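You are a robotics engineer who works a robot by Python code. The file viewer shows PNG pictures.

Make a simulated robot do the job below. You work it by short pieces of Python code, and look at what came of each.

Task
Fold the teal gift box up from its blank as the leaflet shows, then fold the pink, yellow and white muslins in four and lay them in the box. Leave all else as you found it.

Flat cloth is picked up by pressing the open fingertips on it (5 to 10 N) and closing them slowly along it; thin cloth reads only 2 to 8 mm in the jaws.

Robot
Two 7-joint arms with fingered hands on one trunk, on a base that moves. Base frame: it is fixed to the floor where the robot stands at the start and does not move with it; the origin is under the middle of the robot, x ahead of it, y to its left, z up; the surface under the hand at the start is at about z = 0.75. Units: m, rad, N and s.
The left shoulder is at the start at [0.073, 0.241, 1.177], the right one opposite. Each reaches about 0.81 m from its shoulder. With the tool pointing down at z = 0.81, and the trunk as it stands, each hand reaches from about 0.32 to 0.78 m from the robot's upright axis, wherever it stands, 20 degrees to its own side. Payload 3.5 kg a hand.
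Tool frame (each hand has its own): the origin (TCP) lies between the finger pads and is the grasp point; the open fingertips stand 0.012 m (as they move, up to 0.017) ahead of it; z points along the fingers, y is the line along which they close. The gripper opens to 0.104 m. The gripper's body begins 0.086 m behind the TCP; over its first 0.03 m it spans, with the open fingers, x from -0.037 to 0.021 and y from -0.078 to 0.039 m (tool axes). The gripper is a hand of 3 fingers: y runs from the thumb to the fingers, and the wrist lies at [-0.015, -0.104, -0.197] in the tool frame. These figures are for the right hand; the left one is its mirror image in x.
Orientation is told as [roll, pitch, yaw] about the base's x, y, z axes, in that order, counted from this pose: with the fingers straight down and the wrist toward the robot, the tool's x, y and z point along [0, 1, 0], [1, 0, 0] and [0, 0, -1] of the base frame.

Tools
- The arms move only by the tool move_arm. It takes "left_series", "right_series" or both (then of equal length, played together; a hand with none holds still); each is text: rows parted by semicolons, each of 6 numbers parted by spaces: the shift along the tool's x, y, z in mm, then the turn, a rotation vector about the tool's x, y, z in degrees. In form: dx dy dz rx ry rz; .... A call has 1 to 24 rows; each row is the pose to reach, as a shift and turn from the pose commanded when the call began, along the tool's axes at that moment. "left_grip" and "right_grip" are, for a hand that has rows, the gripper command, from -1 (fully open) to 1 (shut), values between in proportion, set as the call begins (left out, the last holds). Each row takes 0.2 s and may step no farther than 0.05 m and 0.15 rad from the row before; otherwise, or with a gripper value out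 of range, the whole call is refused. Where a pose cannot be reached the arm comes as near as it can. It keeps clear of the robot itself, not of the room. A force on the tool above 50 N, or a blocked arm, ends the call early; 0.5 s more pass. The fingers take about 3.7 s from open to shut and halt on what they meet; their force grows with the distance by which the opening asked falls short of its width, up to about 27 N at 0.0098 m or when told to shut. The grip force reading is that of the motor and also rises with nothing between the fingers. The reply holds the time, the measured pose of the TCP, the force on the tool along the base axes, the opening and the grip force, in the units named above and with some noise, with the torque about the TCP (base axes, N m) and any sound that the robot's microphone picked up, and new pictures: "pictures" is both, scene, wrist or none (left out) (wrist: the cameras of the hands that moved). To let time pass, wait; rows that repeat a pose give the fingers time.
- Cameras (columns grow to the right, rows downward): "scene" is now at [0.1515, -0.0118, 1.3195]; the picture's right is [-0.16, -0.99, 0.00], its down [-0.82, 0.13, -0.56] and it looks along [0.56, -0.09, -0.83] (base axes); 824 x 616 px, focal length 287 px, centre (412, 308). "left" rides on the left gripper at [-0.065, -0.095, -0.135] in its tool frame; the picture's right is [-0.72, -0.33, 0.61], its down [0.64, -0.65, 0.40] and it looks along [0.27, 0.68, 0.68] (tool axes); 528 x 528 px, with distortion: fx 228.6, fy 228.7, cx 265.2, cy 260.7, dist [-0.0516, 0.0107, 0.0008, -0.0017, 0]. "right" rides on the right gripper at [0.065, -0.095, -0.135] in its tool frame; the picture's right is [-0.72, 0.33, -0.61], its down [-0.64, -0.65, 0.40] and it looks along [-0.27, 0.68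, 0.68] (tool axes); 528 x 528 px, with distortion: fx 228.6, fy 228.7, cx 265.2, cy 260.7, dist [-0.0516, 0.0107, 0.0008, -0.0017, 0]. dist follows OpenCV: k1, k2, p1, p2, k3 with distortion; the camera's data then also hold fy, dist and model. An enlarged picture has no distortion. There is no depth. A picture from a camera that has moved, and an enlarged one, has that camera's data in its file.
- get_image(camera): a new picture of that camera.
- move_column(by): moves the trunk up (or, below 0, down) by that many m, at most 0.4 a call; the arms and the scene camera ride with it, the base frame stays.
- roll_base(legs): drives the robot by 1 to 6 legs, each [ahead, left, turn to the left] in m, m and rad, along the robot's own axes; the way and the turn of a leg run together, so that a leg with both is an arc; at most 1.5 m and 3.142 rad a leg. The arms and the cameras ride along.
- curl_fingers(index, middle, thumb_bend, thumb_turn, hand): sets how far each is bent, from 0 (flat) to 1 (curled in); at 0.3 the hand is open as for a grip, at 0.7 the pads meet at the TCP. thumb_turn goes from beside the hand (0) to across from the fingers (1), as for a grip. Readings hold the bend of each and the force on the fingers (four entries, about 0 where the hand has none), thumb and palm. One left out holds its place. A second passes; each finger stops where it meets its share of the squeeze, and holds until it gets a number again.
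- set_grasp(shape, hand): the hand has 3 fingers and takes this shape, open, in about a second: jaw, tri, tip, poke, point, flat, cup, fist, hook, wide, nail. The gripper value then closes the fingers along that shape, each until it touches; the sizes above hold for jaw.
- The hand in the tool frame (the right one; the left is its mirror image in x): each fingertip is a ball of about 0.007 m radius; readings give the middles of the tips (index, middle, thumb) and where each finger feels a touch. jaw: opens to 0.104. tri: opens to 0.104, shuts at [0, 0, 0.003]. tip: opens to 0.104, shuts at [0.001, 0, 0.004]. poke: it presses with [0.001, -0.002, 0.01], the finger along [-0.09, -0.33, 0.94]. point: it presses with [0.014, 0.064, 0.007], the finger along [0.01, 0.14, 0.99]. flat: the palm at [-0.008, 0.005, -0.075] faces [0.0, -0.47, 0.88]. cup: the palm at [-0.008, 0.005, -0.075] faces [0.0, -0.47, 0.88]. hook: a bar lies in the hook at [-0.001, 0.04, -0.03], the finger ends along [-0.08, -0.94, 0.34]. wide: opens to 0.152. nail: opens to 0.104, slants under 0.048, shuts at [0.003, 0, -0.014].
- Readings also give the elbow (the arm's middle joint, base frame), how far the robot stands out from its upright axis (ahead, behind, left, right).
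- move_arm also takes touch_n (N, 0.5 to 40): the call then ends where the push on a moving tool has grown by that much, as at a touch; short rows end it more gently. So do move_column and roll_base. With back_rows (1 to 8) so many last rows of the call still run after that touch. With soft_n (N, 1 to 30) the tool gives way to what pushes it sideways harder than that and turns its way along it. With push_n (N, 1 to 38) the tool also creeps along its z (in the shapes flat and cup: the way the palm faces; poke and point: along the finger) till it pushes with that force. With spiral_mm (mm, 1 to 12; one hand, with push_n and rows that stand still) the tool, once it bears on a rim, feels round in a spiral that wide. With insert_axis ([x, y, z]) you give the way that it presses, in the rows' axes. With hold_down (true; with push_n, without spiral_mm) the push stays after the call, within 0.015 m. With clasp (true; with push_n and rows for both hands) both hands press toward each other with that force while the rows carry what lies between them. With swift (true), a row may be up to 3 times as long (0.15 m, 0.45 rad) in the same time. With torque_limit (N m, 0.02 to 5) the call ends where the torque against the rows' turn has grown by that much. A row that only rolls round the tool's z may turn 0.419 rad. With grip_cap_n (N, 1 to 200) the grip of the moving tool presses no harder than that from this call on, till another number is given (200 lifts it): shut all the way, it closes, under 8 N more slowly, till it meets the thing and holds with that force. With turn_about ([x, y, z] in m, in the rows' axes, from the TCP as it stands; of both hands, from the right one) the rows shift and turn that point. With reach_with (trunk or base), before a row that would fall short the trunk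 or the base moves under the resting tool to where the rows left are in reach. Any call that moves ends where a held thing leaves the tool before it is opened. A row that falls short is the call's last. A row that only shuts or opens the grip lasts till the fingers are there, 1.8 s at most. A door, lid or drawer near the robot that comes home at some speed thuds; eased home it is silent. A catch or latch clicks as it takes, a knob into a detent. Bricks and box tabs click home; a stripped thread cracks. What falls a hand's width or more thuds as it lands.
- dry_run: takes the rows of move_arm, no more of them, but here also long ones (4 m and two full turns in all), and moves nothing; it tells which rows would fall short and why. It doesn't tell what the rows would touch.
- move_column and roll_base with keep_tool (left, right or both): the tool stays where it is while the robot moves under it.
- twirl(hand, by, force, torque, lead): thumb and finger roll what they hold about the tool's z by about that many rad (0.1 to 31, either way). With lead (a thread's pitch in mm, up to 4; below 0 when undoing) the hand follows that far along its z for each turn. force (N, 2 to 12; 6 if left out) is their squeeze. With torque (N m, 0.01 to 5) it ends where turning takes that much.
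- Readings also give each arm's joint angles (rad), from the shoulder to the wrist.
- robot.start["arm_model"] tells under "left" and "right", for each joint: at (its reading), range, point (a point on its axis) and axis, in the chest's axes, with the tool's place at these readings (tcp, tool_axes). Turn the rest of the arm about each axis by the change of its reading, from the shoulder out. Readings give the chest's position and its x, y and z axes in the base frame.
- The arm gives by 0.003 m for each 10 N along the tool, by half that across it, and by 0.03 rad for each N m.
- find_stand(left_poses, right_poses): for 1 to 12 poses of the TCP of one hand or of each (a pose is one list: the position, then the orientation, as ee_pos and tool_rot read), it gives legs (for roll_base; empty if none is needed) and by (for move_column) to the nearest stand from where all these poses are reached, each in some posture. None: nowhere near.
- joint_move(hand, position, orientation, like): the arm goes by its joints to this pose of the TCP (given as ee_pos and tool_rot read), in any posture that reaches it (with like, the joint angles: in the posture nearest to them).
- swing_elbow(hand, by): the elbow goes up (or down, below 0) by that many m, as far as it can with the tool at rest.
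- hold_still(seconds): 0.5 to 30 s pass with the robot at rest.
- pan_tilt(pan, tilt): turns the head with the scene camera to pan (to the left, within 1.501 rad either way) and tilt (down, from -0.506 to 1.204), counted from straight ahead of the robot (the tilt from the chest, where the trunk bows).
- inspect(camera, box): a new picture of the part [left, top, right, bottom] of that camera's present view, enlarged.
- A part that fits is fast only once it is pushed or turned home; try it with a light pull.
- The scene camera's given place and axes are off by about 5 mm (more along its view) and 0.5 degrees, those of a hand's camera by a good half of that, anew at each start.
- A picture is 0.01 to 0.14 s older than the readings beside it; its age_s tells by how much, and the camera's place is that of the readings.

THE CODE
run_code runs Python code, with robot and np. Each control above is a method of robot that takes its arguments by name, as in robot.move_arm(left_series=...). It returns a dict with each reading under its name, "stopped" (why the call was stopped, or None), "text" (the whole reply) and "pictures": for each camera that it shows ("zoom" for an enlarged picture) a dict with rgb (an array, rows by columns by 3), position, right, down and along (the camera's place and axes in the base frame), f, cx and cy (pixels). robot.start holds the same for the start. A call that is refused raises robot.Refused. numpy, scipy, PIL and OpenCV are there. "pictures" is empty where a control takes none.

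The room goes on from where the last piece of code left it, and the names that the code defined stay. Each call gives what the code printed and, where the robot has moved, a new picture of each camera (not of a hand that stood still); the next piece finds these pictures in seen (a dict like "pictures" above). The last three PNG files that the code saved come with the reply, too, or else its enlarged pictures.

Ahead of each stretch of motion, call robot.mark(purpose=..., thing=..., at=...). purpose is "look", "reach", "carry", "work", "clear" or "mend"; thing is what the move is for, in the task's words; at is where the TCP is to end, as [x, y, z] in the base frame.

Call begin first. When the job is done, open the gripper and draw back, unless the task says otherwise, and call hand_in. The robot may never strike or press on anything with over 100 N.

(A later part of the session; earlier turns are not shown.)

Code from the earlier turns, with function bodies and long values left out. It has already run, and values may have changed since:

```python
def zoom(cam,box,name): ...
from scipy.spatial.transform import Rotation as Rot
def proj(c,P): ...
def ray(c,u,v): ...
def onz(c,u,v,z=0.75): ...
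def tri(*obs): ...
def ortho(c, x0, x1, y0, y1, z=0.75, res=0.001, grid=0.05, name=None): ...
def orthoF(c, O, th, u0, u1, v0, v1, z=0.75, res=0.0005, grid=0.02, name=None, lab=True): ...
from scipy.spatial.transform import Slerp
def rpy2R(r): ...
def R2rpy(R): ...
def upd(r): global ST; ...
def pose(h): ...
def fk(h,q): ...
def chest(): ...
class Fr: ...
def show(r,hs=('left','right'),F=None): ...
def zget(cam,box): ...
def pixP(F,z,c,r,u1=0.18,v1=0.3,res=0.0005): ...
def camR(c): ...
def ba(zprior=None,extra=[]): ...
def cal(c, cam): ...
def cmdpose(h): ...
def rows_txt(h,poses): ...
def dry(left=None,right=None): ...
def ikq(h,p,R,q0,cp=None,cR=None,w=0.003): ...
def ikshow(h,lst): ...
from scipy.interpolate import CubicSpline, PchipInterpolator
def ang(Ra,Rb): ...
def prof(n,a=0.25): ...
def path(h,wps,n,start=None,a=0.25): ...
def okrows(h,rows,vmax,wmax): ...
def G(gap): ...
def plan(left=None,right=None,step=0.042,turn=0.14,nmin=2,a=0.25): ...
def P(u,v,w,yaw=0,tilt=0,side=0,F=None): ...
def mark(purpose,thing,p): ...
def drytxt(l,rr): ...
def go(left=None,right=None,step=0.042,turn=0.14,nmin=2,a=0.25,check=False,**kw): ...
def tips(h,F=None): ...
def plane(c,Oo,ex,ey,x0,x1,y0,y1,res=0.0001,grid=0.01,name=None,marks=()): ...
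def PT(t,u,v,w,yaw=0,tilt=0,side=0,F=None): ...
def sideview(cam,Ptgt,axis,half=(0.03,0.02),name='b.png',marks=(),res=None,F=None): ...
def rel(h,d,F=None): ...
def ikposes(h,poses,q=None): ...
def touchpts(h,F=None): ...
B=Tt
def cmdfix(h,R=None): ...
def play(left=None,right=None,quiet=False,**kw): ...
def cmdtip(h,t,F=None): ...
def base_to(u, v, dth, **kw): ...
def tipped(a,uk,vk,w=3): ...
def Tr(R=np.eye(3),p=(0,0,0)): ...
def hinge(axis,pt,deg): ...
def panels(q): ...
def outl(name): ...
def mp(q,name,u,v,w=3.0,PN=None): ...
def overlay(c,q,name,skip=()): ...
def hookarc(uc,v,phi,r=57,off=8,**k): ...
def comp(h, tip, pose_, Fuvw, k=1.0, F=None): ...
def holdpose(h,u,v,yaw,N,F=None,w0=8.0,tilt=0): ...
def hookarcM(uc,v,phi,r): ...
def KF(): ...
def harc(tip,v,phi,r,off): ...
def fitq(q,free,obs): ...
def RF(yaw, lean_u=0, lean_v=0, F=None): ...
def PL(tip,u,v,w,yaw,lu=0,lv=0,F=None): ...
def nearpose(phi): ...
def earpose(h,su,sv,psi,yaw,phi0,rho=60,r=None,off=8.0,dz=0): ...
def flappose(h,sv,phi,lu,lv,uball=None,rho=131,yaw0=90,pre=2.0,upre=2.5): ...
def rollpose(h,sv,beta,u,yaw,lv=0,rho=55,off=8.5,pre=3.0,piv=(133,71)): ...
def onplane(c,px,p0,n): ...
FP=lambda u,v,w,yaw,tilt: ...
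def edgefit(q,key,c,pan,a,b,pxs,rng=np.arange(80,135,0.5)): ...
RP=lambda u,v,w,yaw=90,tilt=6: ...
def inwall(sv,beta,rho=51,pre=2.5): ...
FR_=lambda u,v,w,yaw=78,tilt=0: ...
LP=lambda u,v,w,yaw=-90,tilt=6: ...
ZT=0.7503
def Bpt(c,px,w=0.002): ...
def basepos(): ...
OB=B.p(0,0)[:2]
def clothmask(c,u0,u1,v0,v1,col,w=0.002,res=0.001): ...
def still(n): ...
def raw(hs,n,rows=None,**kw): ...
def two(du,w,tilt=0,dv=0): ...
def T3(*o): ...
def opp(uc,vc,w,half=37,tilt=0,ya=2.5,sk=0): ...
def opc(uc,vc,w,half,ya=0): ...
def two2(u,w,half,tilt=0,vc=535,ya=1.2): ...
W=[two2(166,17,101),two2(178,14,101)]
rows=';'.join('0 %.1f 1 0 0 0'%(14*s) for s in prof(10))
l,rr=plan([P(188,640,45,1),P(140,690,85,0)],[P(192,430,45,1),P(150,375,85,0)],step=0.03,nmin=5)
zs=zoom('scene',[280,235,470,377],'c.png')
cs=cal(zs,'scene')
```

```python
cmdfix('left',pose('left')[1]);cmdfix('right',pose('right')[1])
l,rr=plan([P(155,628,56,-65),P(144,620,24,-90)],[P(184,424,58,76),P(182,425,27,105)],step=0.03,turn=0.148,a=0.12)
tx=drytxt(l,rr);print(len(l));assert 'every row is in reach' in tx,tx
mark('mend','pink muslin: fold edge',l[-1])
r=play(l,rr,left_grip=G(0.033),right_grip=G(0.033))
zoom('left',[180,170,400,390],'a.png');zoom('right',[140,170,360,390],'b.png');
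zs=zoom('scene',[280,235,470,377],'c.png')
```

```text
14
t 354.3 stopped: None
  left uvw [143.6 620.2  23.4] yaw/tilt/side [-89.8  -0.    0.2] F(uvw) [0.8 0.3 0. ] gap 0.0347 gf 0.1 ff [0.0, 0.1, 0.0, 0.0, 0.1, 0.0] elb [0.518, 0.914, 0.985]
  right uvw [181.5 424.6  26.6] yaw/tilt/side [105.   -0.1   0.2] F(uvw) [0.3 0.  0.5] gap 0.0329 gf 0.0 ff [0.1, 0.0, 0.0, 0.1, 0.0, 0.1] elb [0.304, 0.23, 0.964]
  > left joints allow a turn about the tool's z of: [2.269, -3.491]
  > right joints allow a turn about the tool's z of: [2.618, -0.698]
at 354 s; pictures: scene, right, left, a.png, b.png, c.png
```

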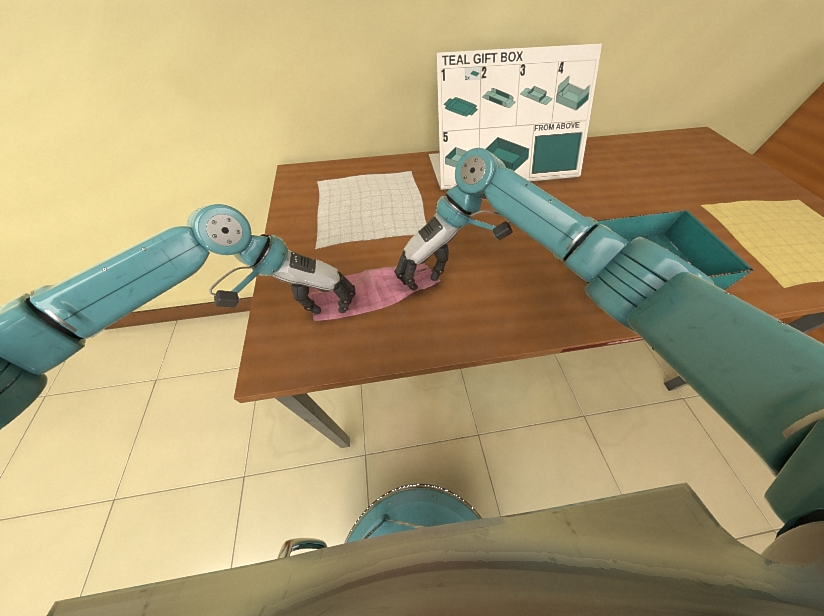

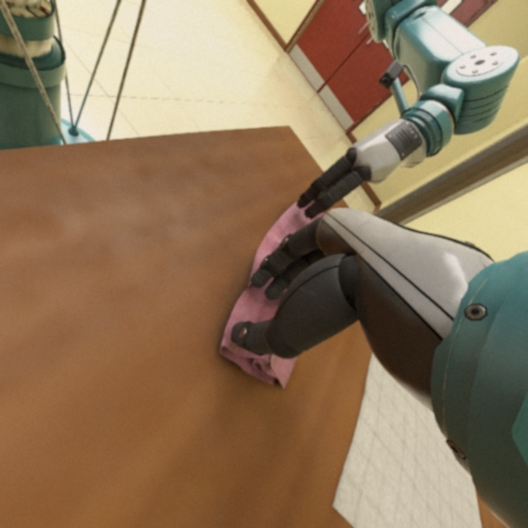

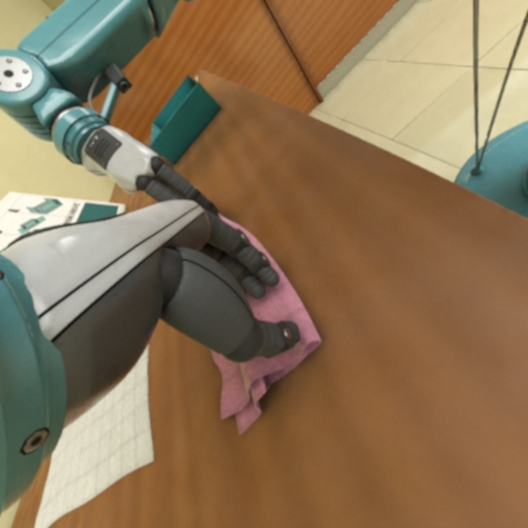

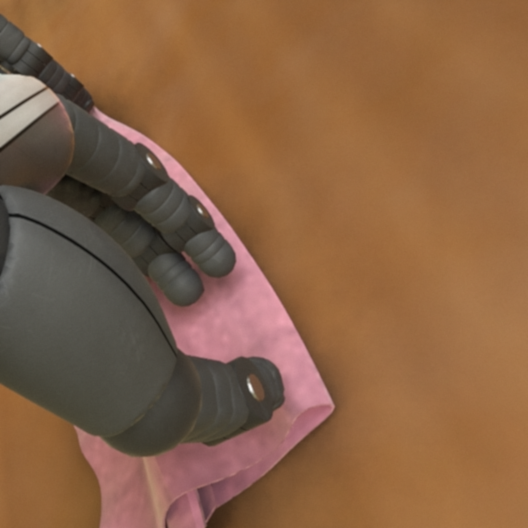

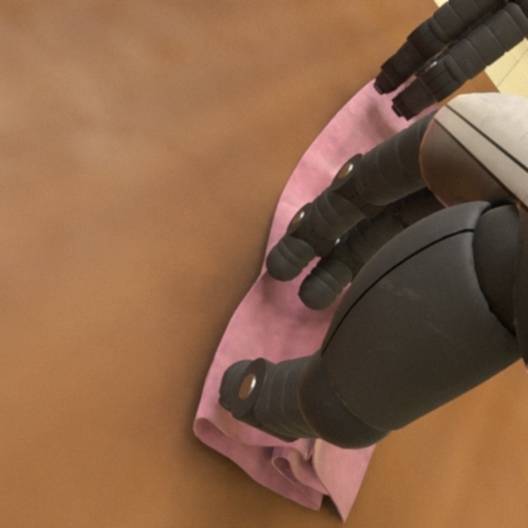

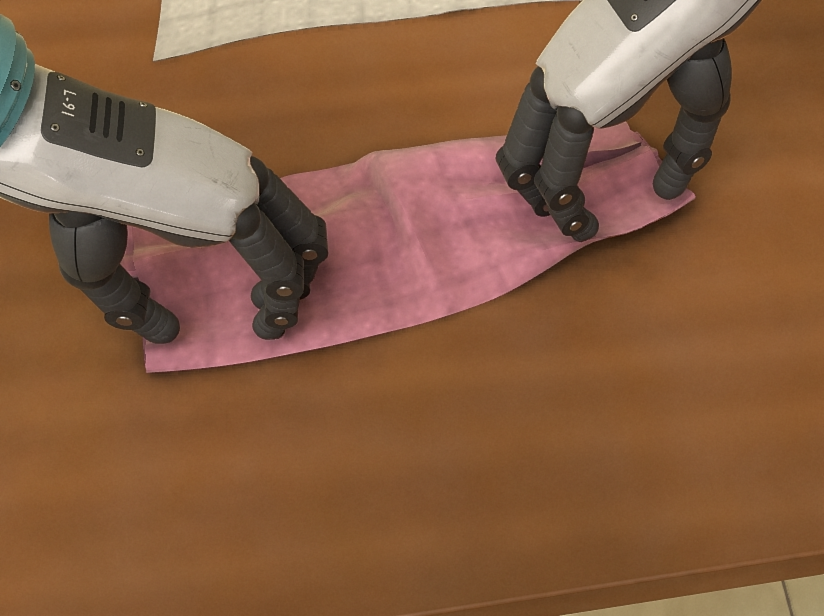

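```python
r=upd(robot.move_arm(left_series='0 0 4 0 0 0;0 0 8 0 0 0;0 0 8 0 0 0;0 0 8 0 0 0;0 0 8 0 0 0',right_series='-1 0 5 0 0 0;-2 0 10 0 0 0;-2 0 11 0 0 0;-2 0 11 0 0 0;-2 0 11 0 0 0',push_n=8));cmdfix('left');cmdfix('right');show(r);print(tips('left',B),tips('right',B))
rows=';'.join('0 %.1f 0 0 0 0'%y for y in(1,3,5.5,8,10.5,13,15,16.5,17,17))
r=raw(('left','right'),10,rows=rows,push_n=8,left_grip=1,right_grip=1,grip_cap_n=7);print(tips('left',B),tips('right',B))
zoom('left',[180,170,400,390],'a.png');zoom('right',[140,170,360,390],'b.png');
zs=zoom('scene',[280,235,470,377],'c.png')
```

```text
t 355.9 stopped: None
  left uvw [144.  618.   11.8] yaw/tilt/side [-90.2   0.5   0.2] F(uvw) [ 0.1 -1.   8.5] gap 0.0291 gf 2.1 ff [0.1, 0.0, 0.1, 0.0, 0.0, 0.0] elb [0.516, 0.91, 0.979]
  right uvw [183.3 424.5  12.5] yaw/tilt/side [105.   -0.3   0.1] F(uvw) [-0.  -1.1  8.5] gap 0.0335 gf 0.2 ff [0.0, 0.1, 0.0, 0.0, 0.0, 0.0] elb [0.305, 0.235, 0.96]
  > left_mean force: [-0.22, -0.25, 9.12]
  > right_mean force: [-0.27, -0.93, 9.67]
  > left joints allow a turn about the tool's z of: [2.269, -3.491]
  > right joints allow a turn about the tool's z of: [3.142, -0.524]
[[138.2859 596.6647   7.7748]
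 [155.3832 597.02     9.1224]
 [143.1099 636.0681   9.7342]] [[172.0582 445.5125   8.2949]
 [188.0963 450.9551   8.5556]
 [190.3605 400.8303   8.7222]]
t 359.8 stopped: None
  left uvw [144.8 604.8  10.3] yaw/tilt/side [-90.1  -0.    0.2] F(uvw) [-0.3  3.9  8.5] gap 0.0124 gf 6.9 ff [0.0, 0.2, 0.1, 0.1, 0.0, 0.1] elb [0.518, 0.899, 0.977]
  right uvw [179.7 440.5  11.7] yaw/tilt/side [105.   -0.3  -0. ] F(uvw) [ 0.8 -1.9  7.6] gap 0.0 gf 6.9 ff [0.0, 0.0, 0.0, 0.0, 0.1, 0.0] elb [0.308, 0.242, 0.957]
  > left joints allow a turn about the tool's z of: [2.094, -3.491]
  > right joints allow a turn about the tool's z of: [3.142, -0.524]
[[139.3721 596.6822   8.1838]
 [155.5701 595.4608   8.3324]
 [143.4892 612.3768   9.3961]] [[175.9408 435.4856   9.9195]
 [189.9051 441.7092   8.5075]
 [183.0101 429.2023   9.859 ]]
at 360 s; pictures: scene, right, left, a.png, b.png, c.png
```

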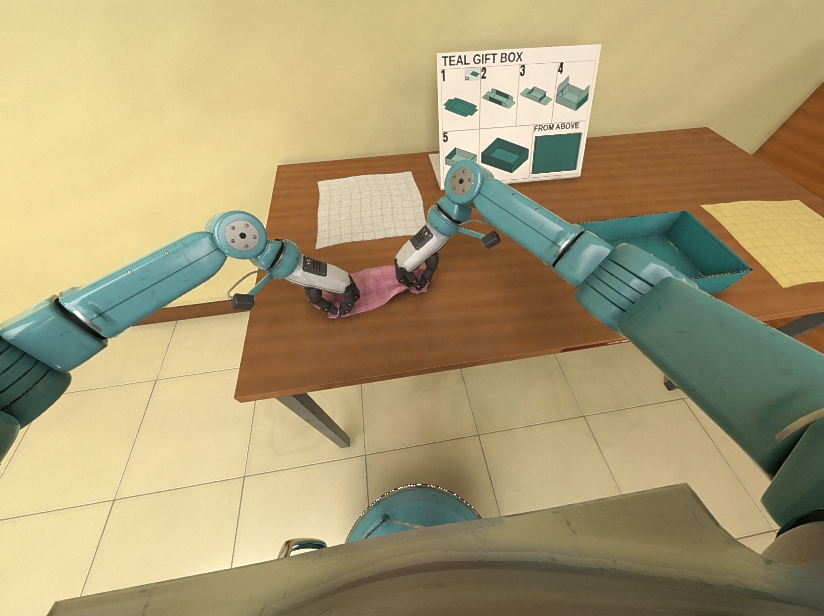

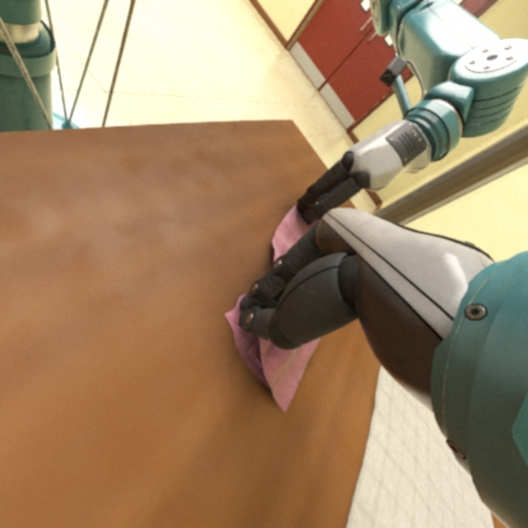

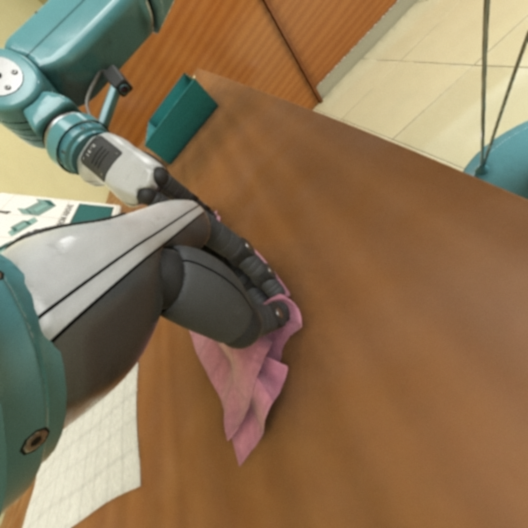

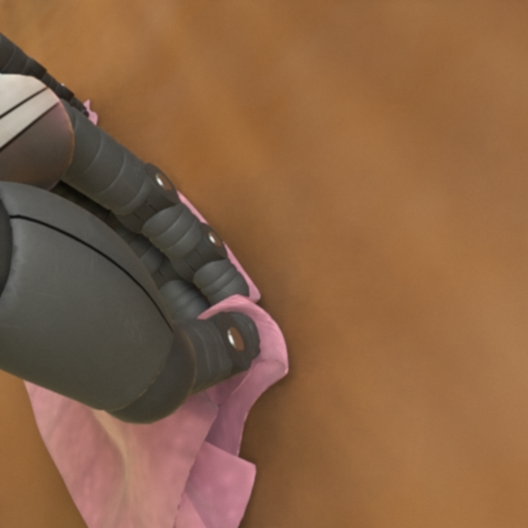

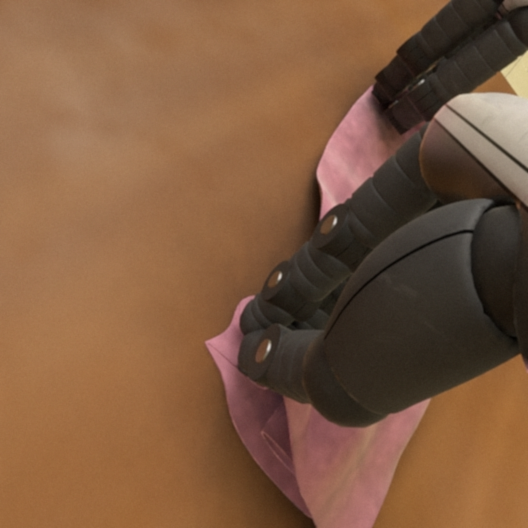

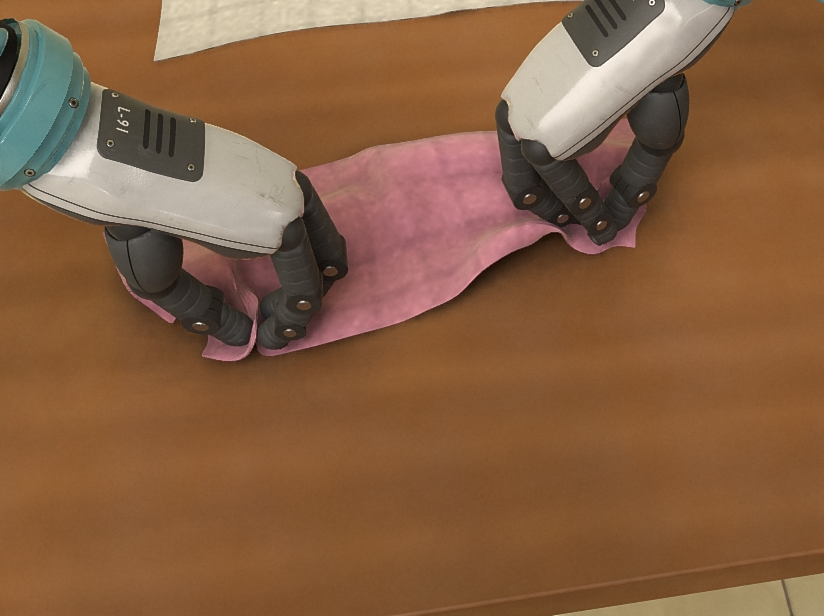

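```python
l=path('left',[P(146,606,50,-90)],4);rr=path('right',[P(172,436,50,100)],4)
r=play(l,rr);print(tips('right',B))
zoom('left',[180,170,400,390],'a.png');zoom('right',[140,170,360,390],'b.png');
zs=zoom('scene',[280,235,470,377],'c.png')
```

```text
t 361.1 stopped: None
  left uvw [145.8 605.8  50.4] yaw/tilt/side [-90.2  -0.    0. ] F(uvw) [ 0.4 -0.2 -1.1] gap 0.0118 gf 6.7 ff [0.1, 0.0, 0.0, 0.0, 0.0, 0.0] elb [0.524, 0.903, 0.993]
  right uvw [171.9 435.2  50.5] yaw/tilt/side [100.   -0.    0.1] F(uvw) [ 0.5 -0.1  0.3] gap 0.0 gf 7.0 ff [0.0, 0.0, 0.1, 0.1, 0.1, 0.0] elb [0.296, 0.22, 0.962]
  > left joints allow a turn about the tool's z of: [2.269, -3.491]
  > right joints allow a turn about the tool's z of: [4.014, -0.873]
[[166.5677 431.3579  48.6118]
 [182.1751 435.5406  47.2796]
 [174.4137 424.317   48.3988]]
at 361 s; pictures: scene, right, left, a.png, b.png, c.png
```

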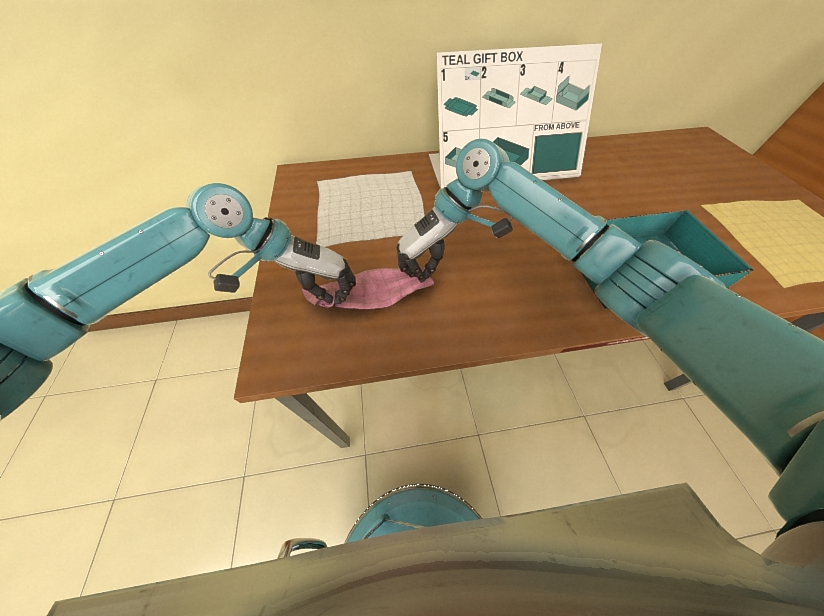

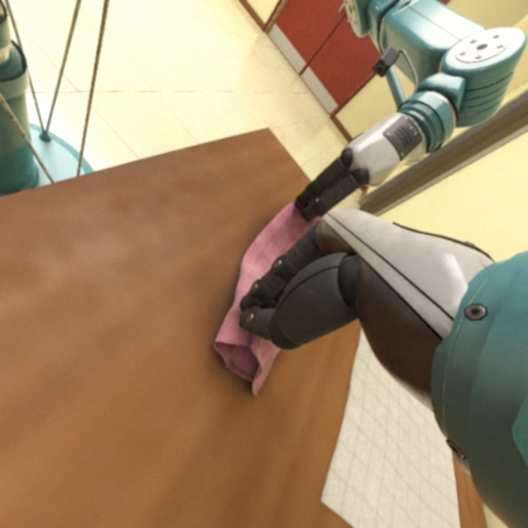

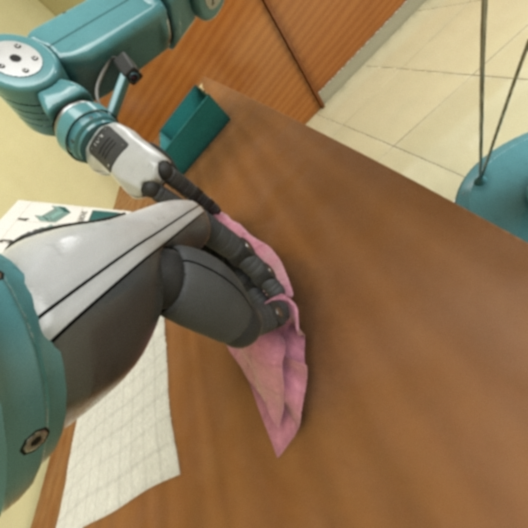

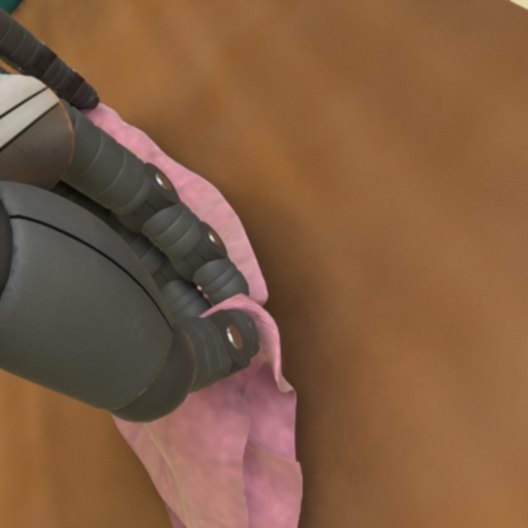

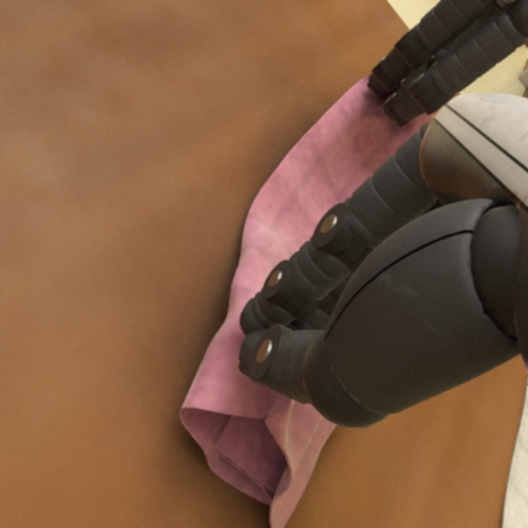

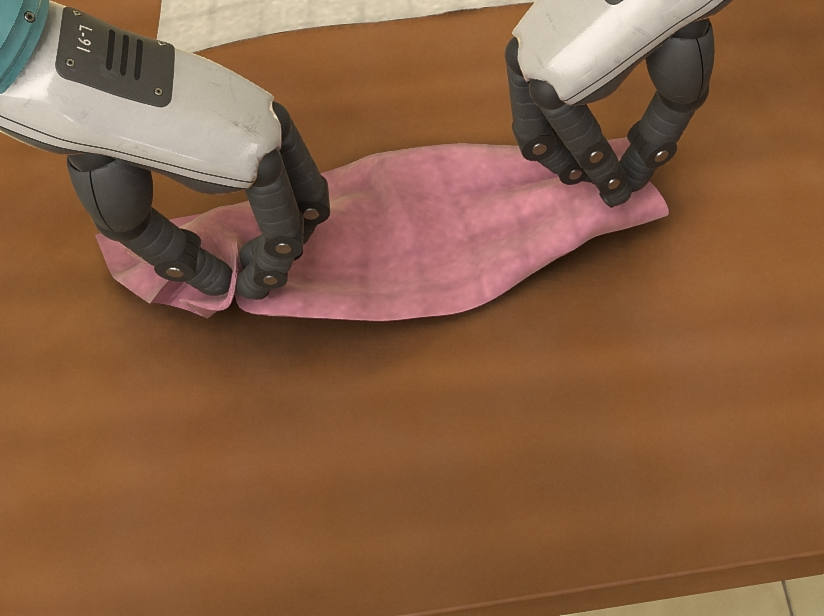

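```python
zr=zget('right',[140,170,360,390]);zs=zget('scene',[280,235,470,377]);cs=cal(zs,'scene');cR=cal(zr,'right')
print('corner',T3((cs,668,213),(cR,182,412)))
zr2=zoom('right',[195,310,305,420],'b.png');zs2=zoom('scene',[385,255,450,310],'c.png');cR2=cal(zr2,'right');cs2=cal(zs2,'scene')
orthoF(cs,OB,B.th,0.08,0.32,0.36,0.72,z=ZT+0.012,name='a.png');
```

```text
corner (array([173.7, 403.3,  18.5]), array([0.7, 0.7]))
at 361 s; pictures: b.png, c.png, a.png
```

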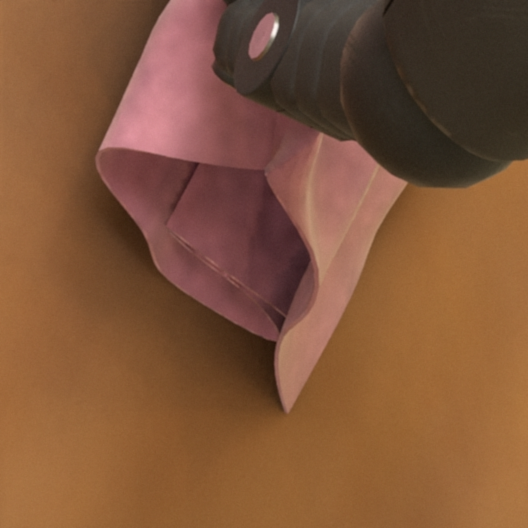

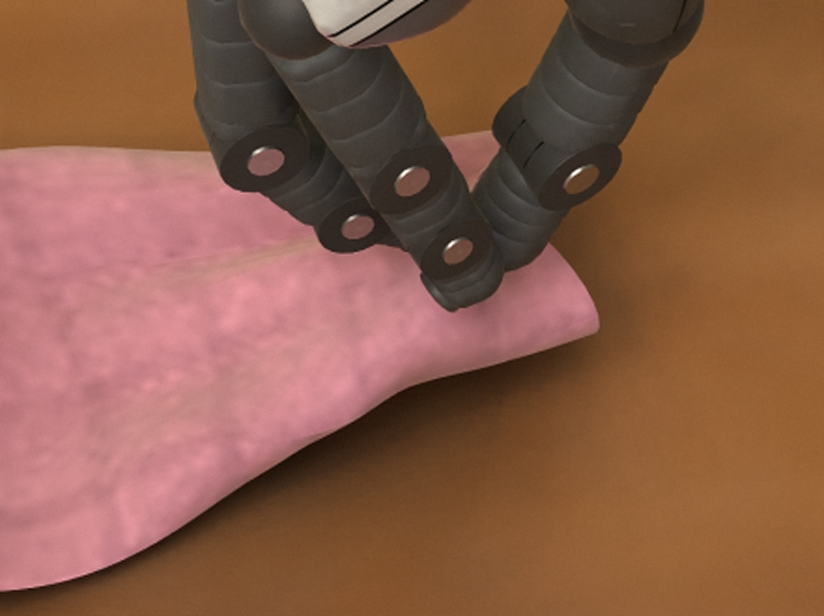

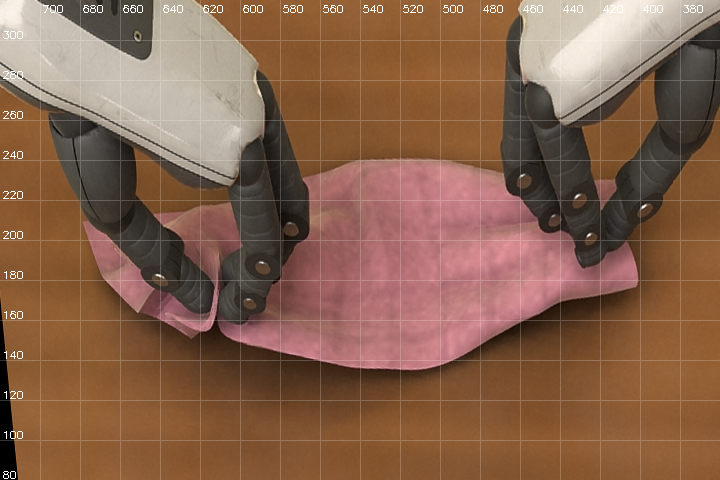

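```python
rr=plan(None,[P(176,430,58,60,4),P(178,425,48,22,9),P(180,425,17,15,10)],step=0.03,turn=0.148,a=0.15)[1]
tx=drytxt(None,rr);print(len(rr));assert 'every row is in reach' in tx,tx
mark('mend','pink muslin: right end of the fold',rr[-1])
r=play(None,rr,right_grip=G(0.034));print(tips('right',B))
zoom('right',[140,190,340,390],'b.png');zoom('scene',[370,250,460,325],'c.png');
```

```text
12
t 364.0 stopped: None
  right uvw [180.3 424.1  17.6] yaw/tilt/side [14.9  9.8  0.1] F(uvw) [-0.4  0.2  0.6] gap 0.0322 gf 0.1 ff [0.1, 0.1, 0.1, 0.0, 0.1, 0.0] elb [0.208, 0.222, 0.875]
  > right joints allow a turn about the tool's z of: [1.571, -3.491]
[[202.3663 437.2247  17.7257]
 [206.1576 419.0898  17.6176]
 [157.3653 417.9103  10.3589]]
at 364 s; pictures: scene, right, b.png, c.png
```

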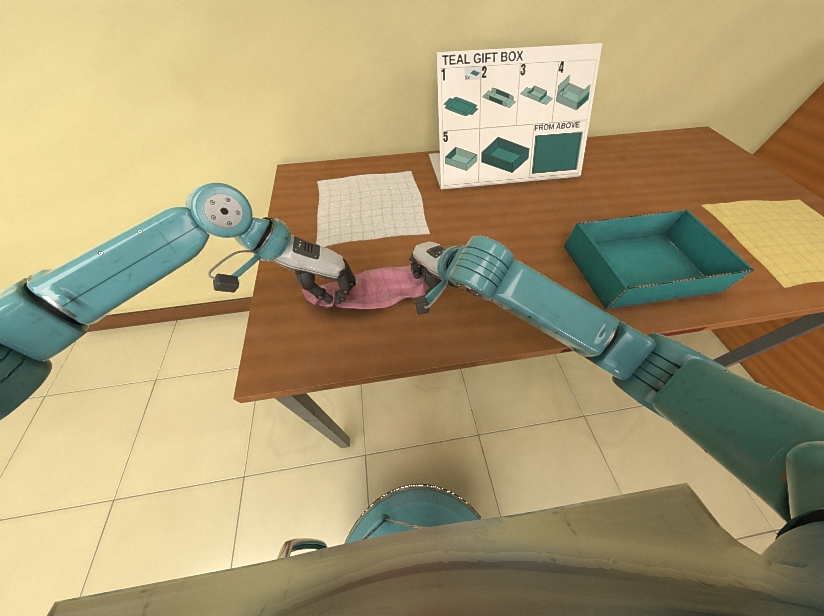

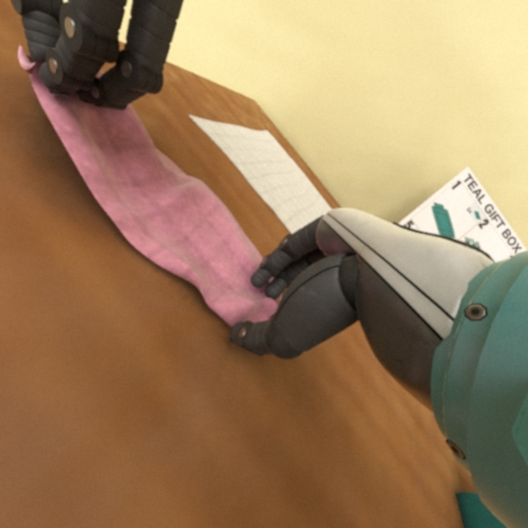

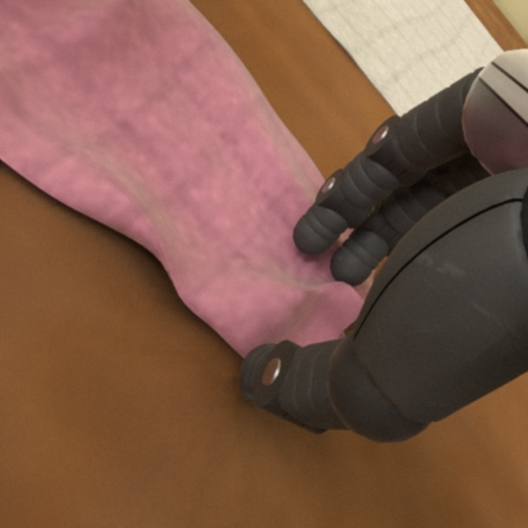

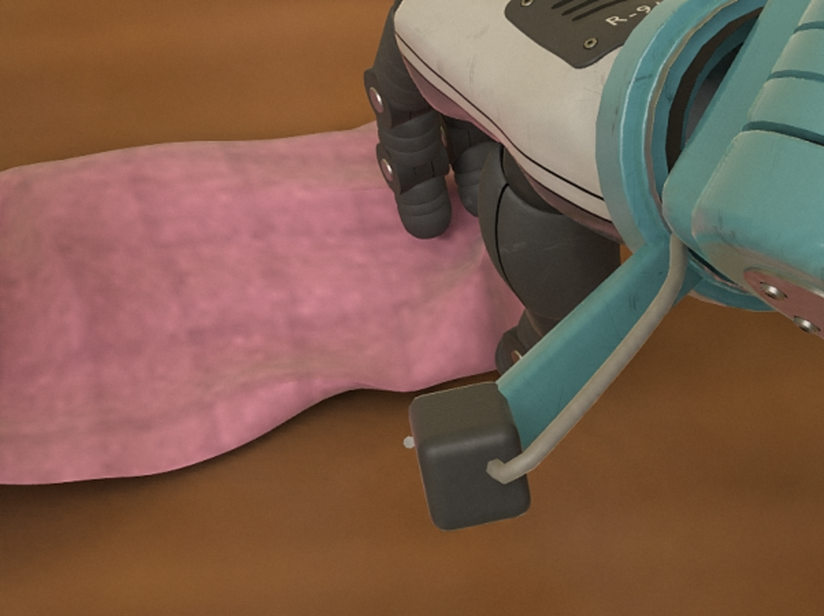

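```python
rr=path('right',[P(180,425,13.5,15,3)],2)
r=play(None,rr+[rr[-1]]*8,right_grip=1,grip_cap_n=7);print(tips('right',B))
zoom('right',[140,190,340,390],'b.png');
```

```text
t 366.2 stopped: None
  right uvw [180.1 424.3  14.3] yaw/tilt/side [14.9  2.9  0.1] F(uvw) [-0.1  0.1  2.3] gap 0.0 gf 6.9 ff [0.0, 0.1, 0.1, 0.1, 0.0, 0.0] elb [0.227, 0.227, 0.884]
  > left_mean force: [0.4, 0.25, -1.17]
  > right_mean force: [0.36, 0.13, 1.64]
  > right joints allow a turn about the tool's z of: [1.571, -2.443]
[[181.6367 431.9089  11.1863]
 [187.8284 415.554    9.6403]
 [171.782  422.0464  10.0561]]
at 366 s; pictures: scene, right, b.png
```

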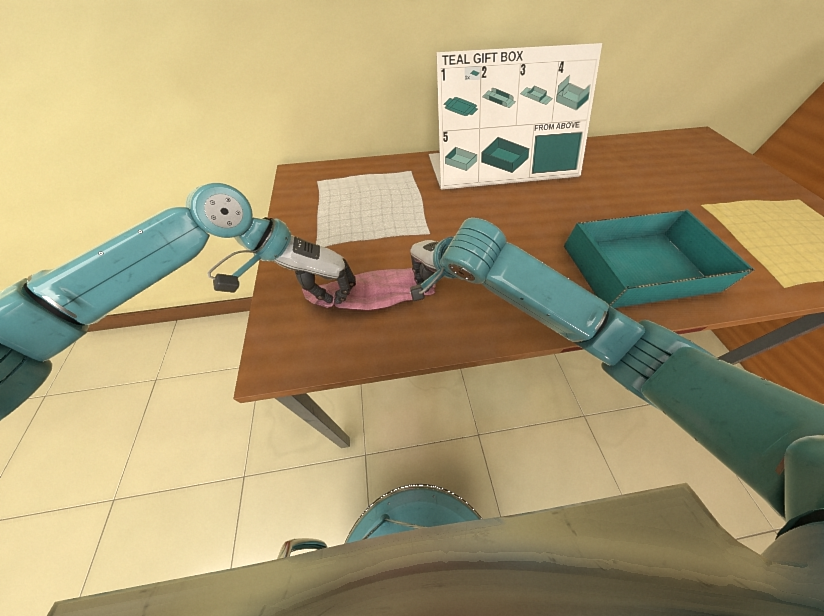

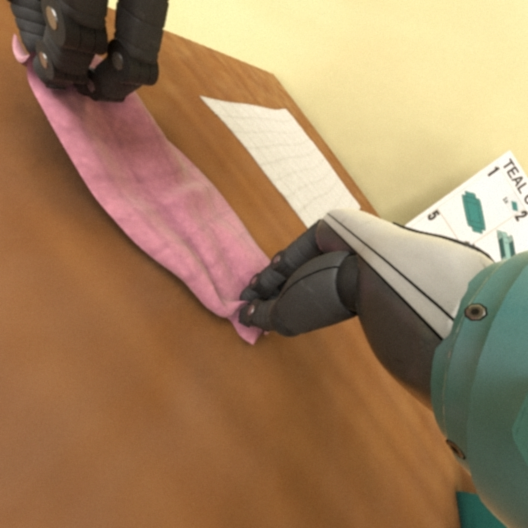

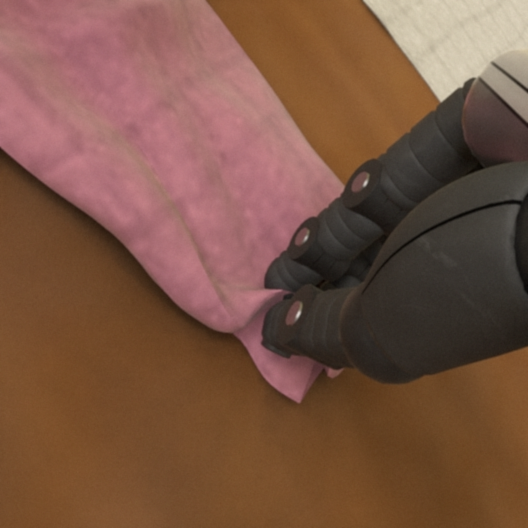

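```python
l=path('left',[P(155,607,85,-90),P(190,609,175,-90)],8);rr=path('right',[P(176,424,75,10,2),P(196,423,175,2,0)],8)
tx=drytxt(l,rr);assert 'every row is in reach' in tx,tx
r=play(l,rr)
zl=zoom('left',[150,170,430,450],'a.png');zr=zoom('right',[60,150,340,430],'b.png');zs=zoom('scene',[275,180,465,322],'c.png');
```

```text
t 368.2 stopped: None
  left uvw [189.7 608.8 175.9] yaw/tilt/side [-90.2  -0.   -0.1] F(uvw) [ 0.2  0.1 -1.1] gap 0.0074 gf 6.8 ff [0.0, 0.0, 0.1, 0.1, 0.0, 0.0] elb [0.545, 0.87, 1.056]
  right uvw [196.2 423.  175.8] yaw/tilt/side [ 2.  -0.2  0.1] F(uvw) [0.2 0.2 0.1] gap 0.0 gf 7.3 ff [0.0, 0.0, 0.0, 0.1, 0.1, 0.0] elb [0.31, 0.244, 0.955]
  > left joints allow a turn about the tool's z of: [1.047, -3.665]
  > right joints allow a turn about the tool's z of: [2.094, -2.443]
at 369 s; pictures: scene, right, left, a.png, b.png, c.png
```

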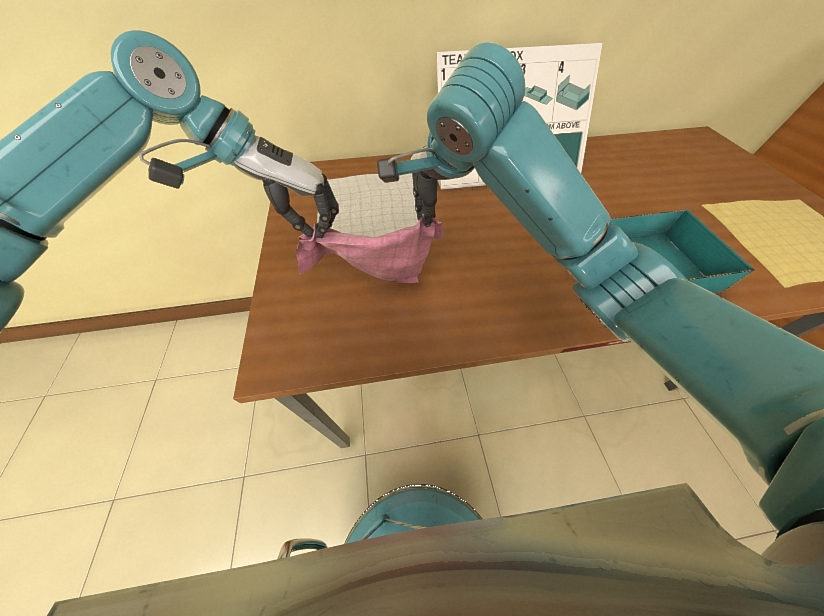

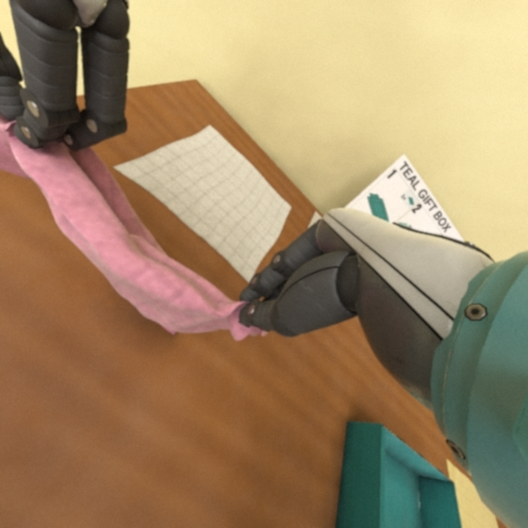

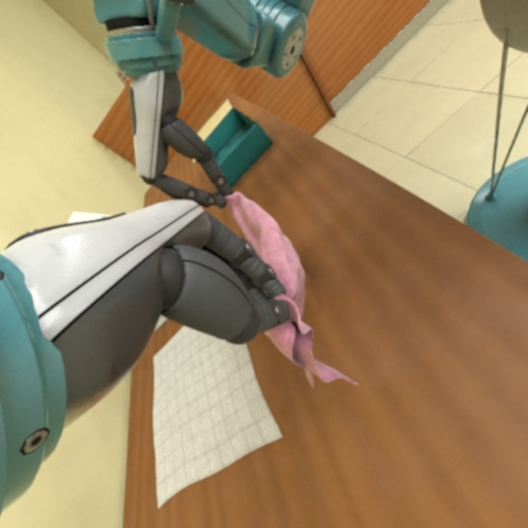

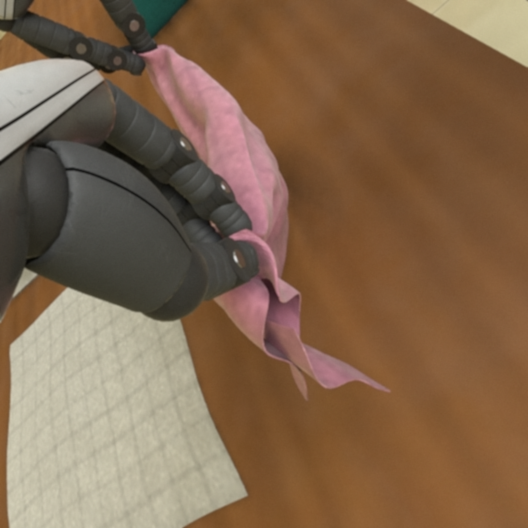

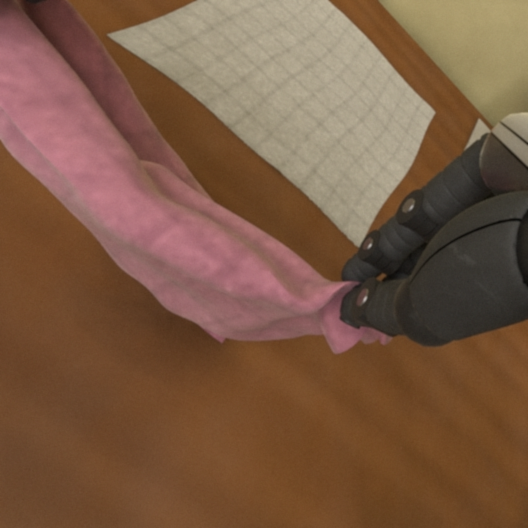

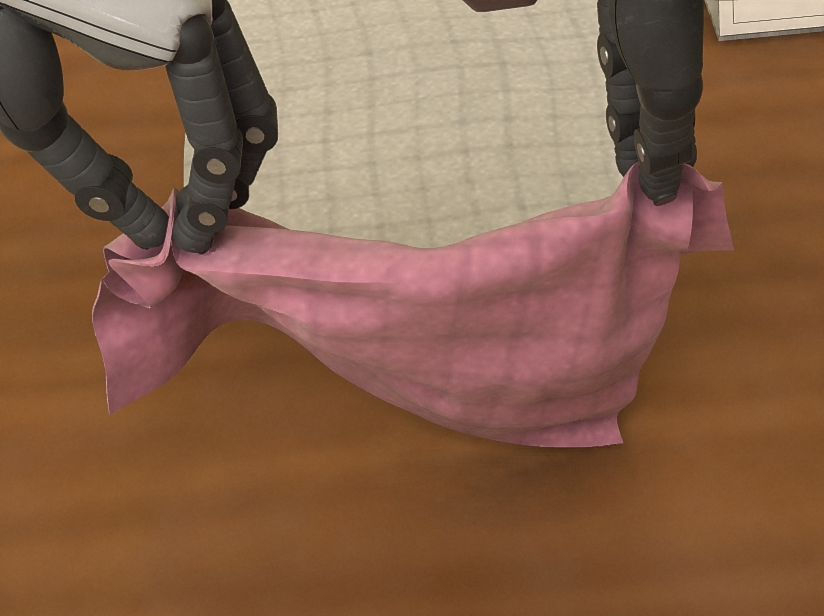

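```python
zl=zget('left',[150,170,430,450]);zr=zget('right',[60,150,340,430]);zs=zget('scene',[275,180,465,322]);cs=cal(zs,'scene');cR=cal(zr,'right');cL=cal(zl,'left')
print('D',T3((cs,622,443),(cR,222,342)),'C',T3((cs,110,412),(cL,390,390)),'tab',T3((cs,692,250),(cR,338,353)),'A?',T3((cs,734,249),(cR,386,345)))
zoom('scene',[405,205,455,290],'c.png');zoom('right',[215,275,295,355],'b.png');
```

```text
D (array([198.7, 431.5,  -1. ]), array([0.1, 0.1])) C (array([190.1, 661.5,  73.6]), array([1.5, 1.5])) tab (array([179.1, 407.9, 140.5]), array([0.3, 0.3])) A? (array([208.7, 378. , 116.2]), array([5.9, 5.9]))
at 369 s; pictures: c.png, b.png
```

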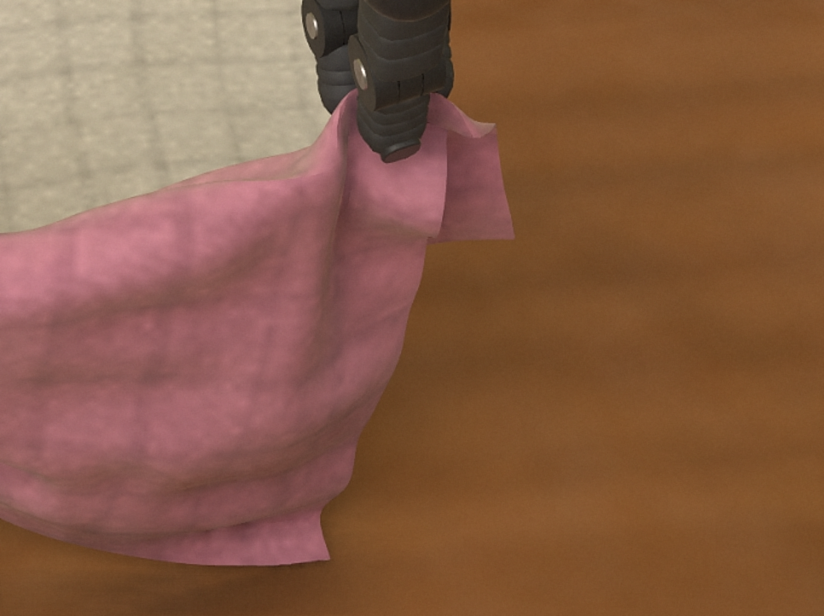

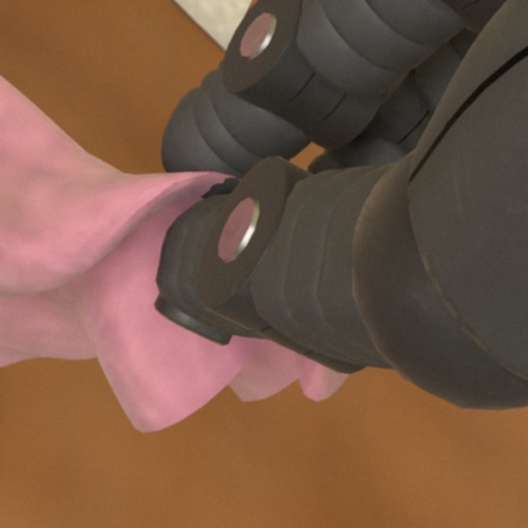

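```python
WR=[P(140,421,205,2,0),P(66,418,206,1,0),P(82,417,182,0,8),P(160,416,127,0,22),P(230,415,84,0,36),P(238,415,52,0,38),P(230,415,29,0,38)]
WL=[P(145,600,198,-90),P(95,592,200,-90),P(105,590,186,-90),P(145,582,152,-90),P(175,577,130,-90),P(180,576,122,-90),P(180,575,116,-90)]
def path2(WL,WR,n,a=0.2):
    WL=[cmdpose('left')]+WL;WR=[cmdpose('right')]+WR
    d=np.array([max(max(np.linalg.norm(W[i+1][0]-W[i][0]),0.3*ang(W[i][1],W[i+1][1])) for W in(WL,WR)) for i in range(len(WL)-1)])+1e-5
    k=np.r_[0,np.cumsum(d)];k/=k[-1];out=[]
    for W in(WL,WR):
        sp=PchipInterpolator(k,np.array([w[0] for w in W]));sl=Slerp(k,Rot.from_matrix([w[1] for w in W]))
        out.append([(sp(s),sl(min(s,1)).as_matrix()) for s in prof(n,a)])
    return out
l,rr=path2(WL,WR,20)
tx=drytxt(l,rr);print(okrows('right',rr,0.05,0.15));assert 'every row is in reach' in tx,tx
mark('mend','pink muslin: lay the right edge flat',rr[-1])
r=play(l,rr)
zr=zoom('right',[60,150,340,430],'b.png');zs=zoom('scene',[280,225,480,375],'c.png');
```

```text
True
t 373.9 stopped: None
  left uvw [180.1 575.3 116. ] yaw/tilt/side [-90.2  -0.   -0.1] F(uvw) [ 0.4  0.4 -0.5] gap 0.0065 gf 7.0 ff [0.0, 0.0, 0.1, 0.0, 0.0, 0.0] elb [0.54, 0.857, 1.024]
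  right uvw [229.9 414.7  29.6] yaw/tilt/side [-0.1 37.8 -0.1] F(uvw) [-0.9 -0.   1. ] gap 0.0 gf 6.9 ff [0.0, 0.0, 0.0, 0.0, 0.1, 0.0] elb [0.255, 0.19, 0.946]
  > left joints allow a turn about the tool's z of: [1.047, -3.665]
  > right joints allow a turn about the tool's z of: [1.92, -4.014]
at 374 s; pictures: scene, right, left, b.png, c.png
```

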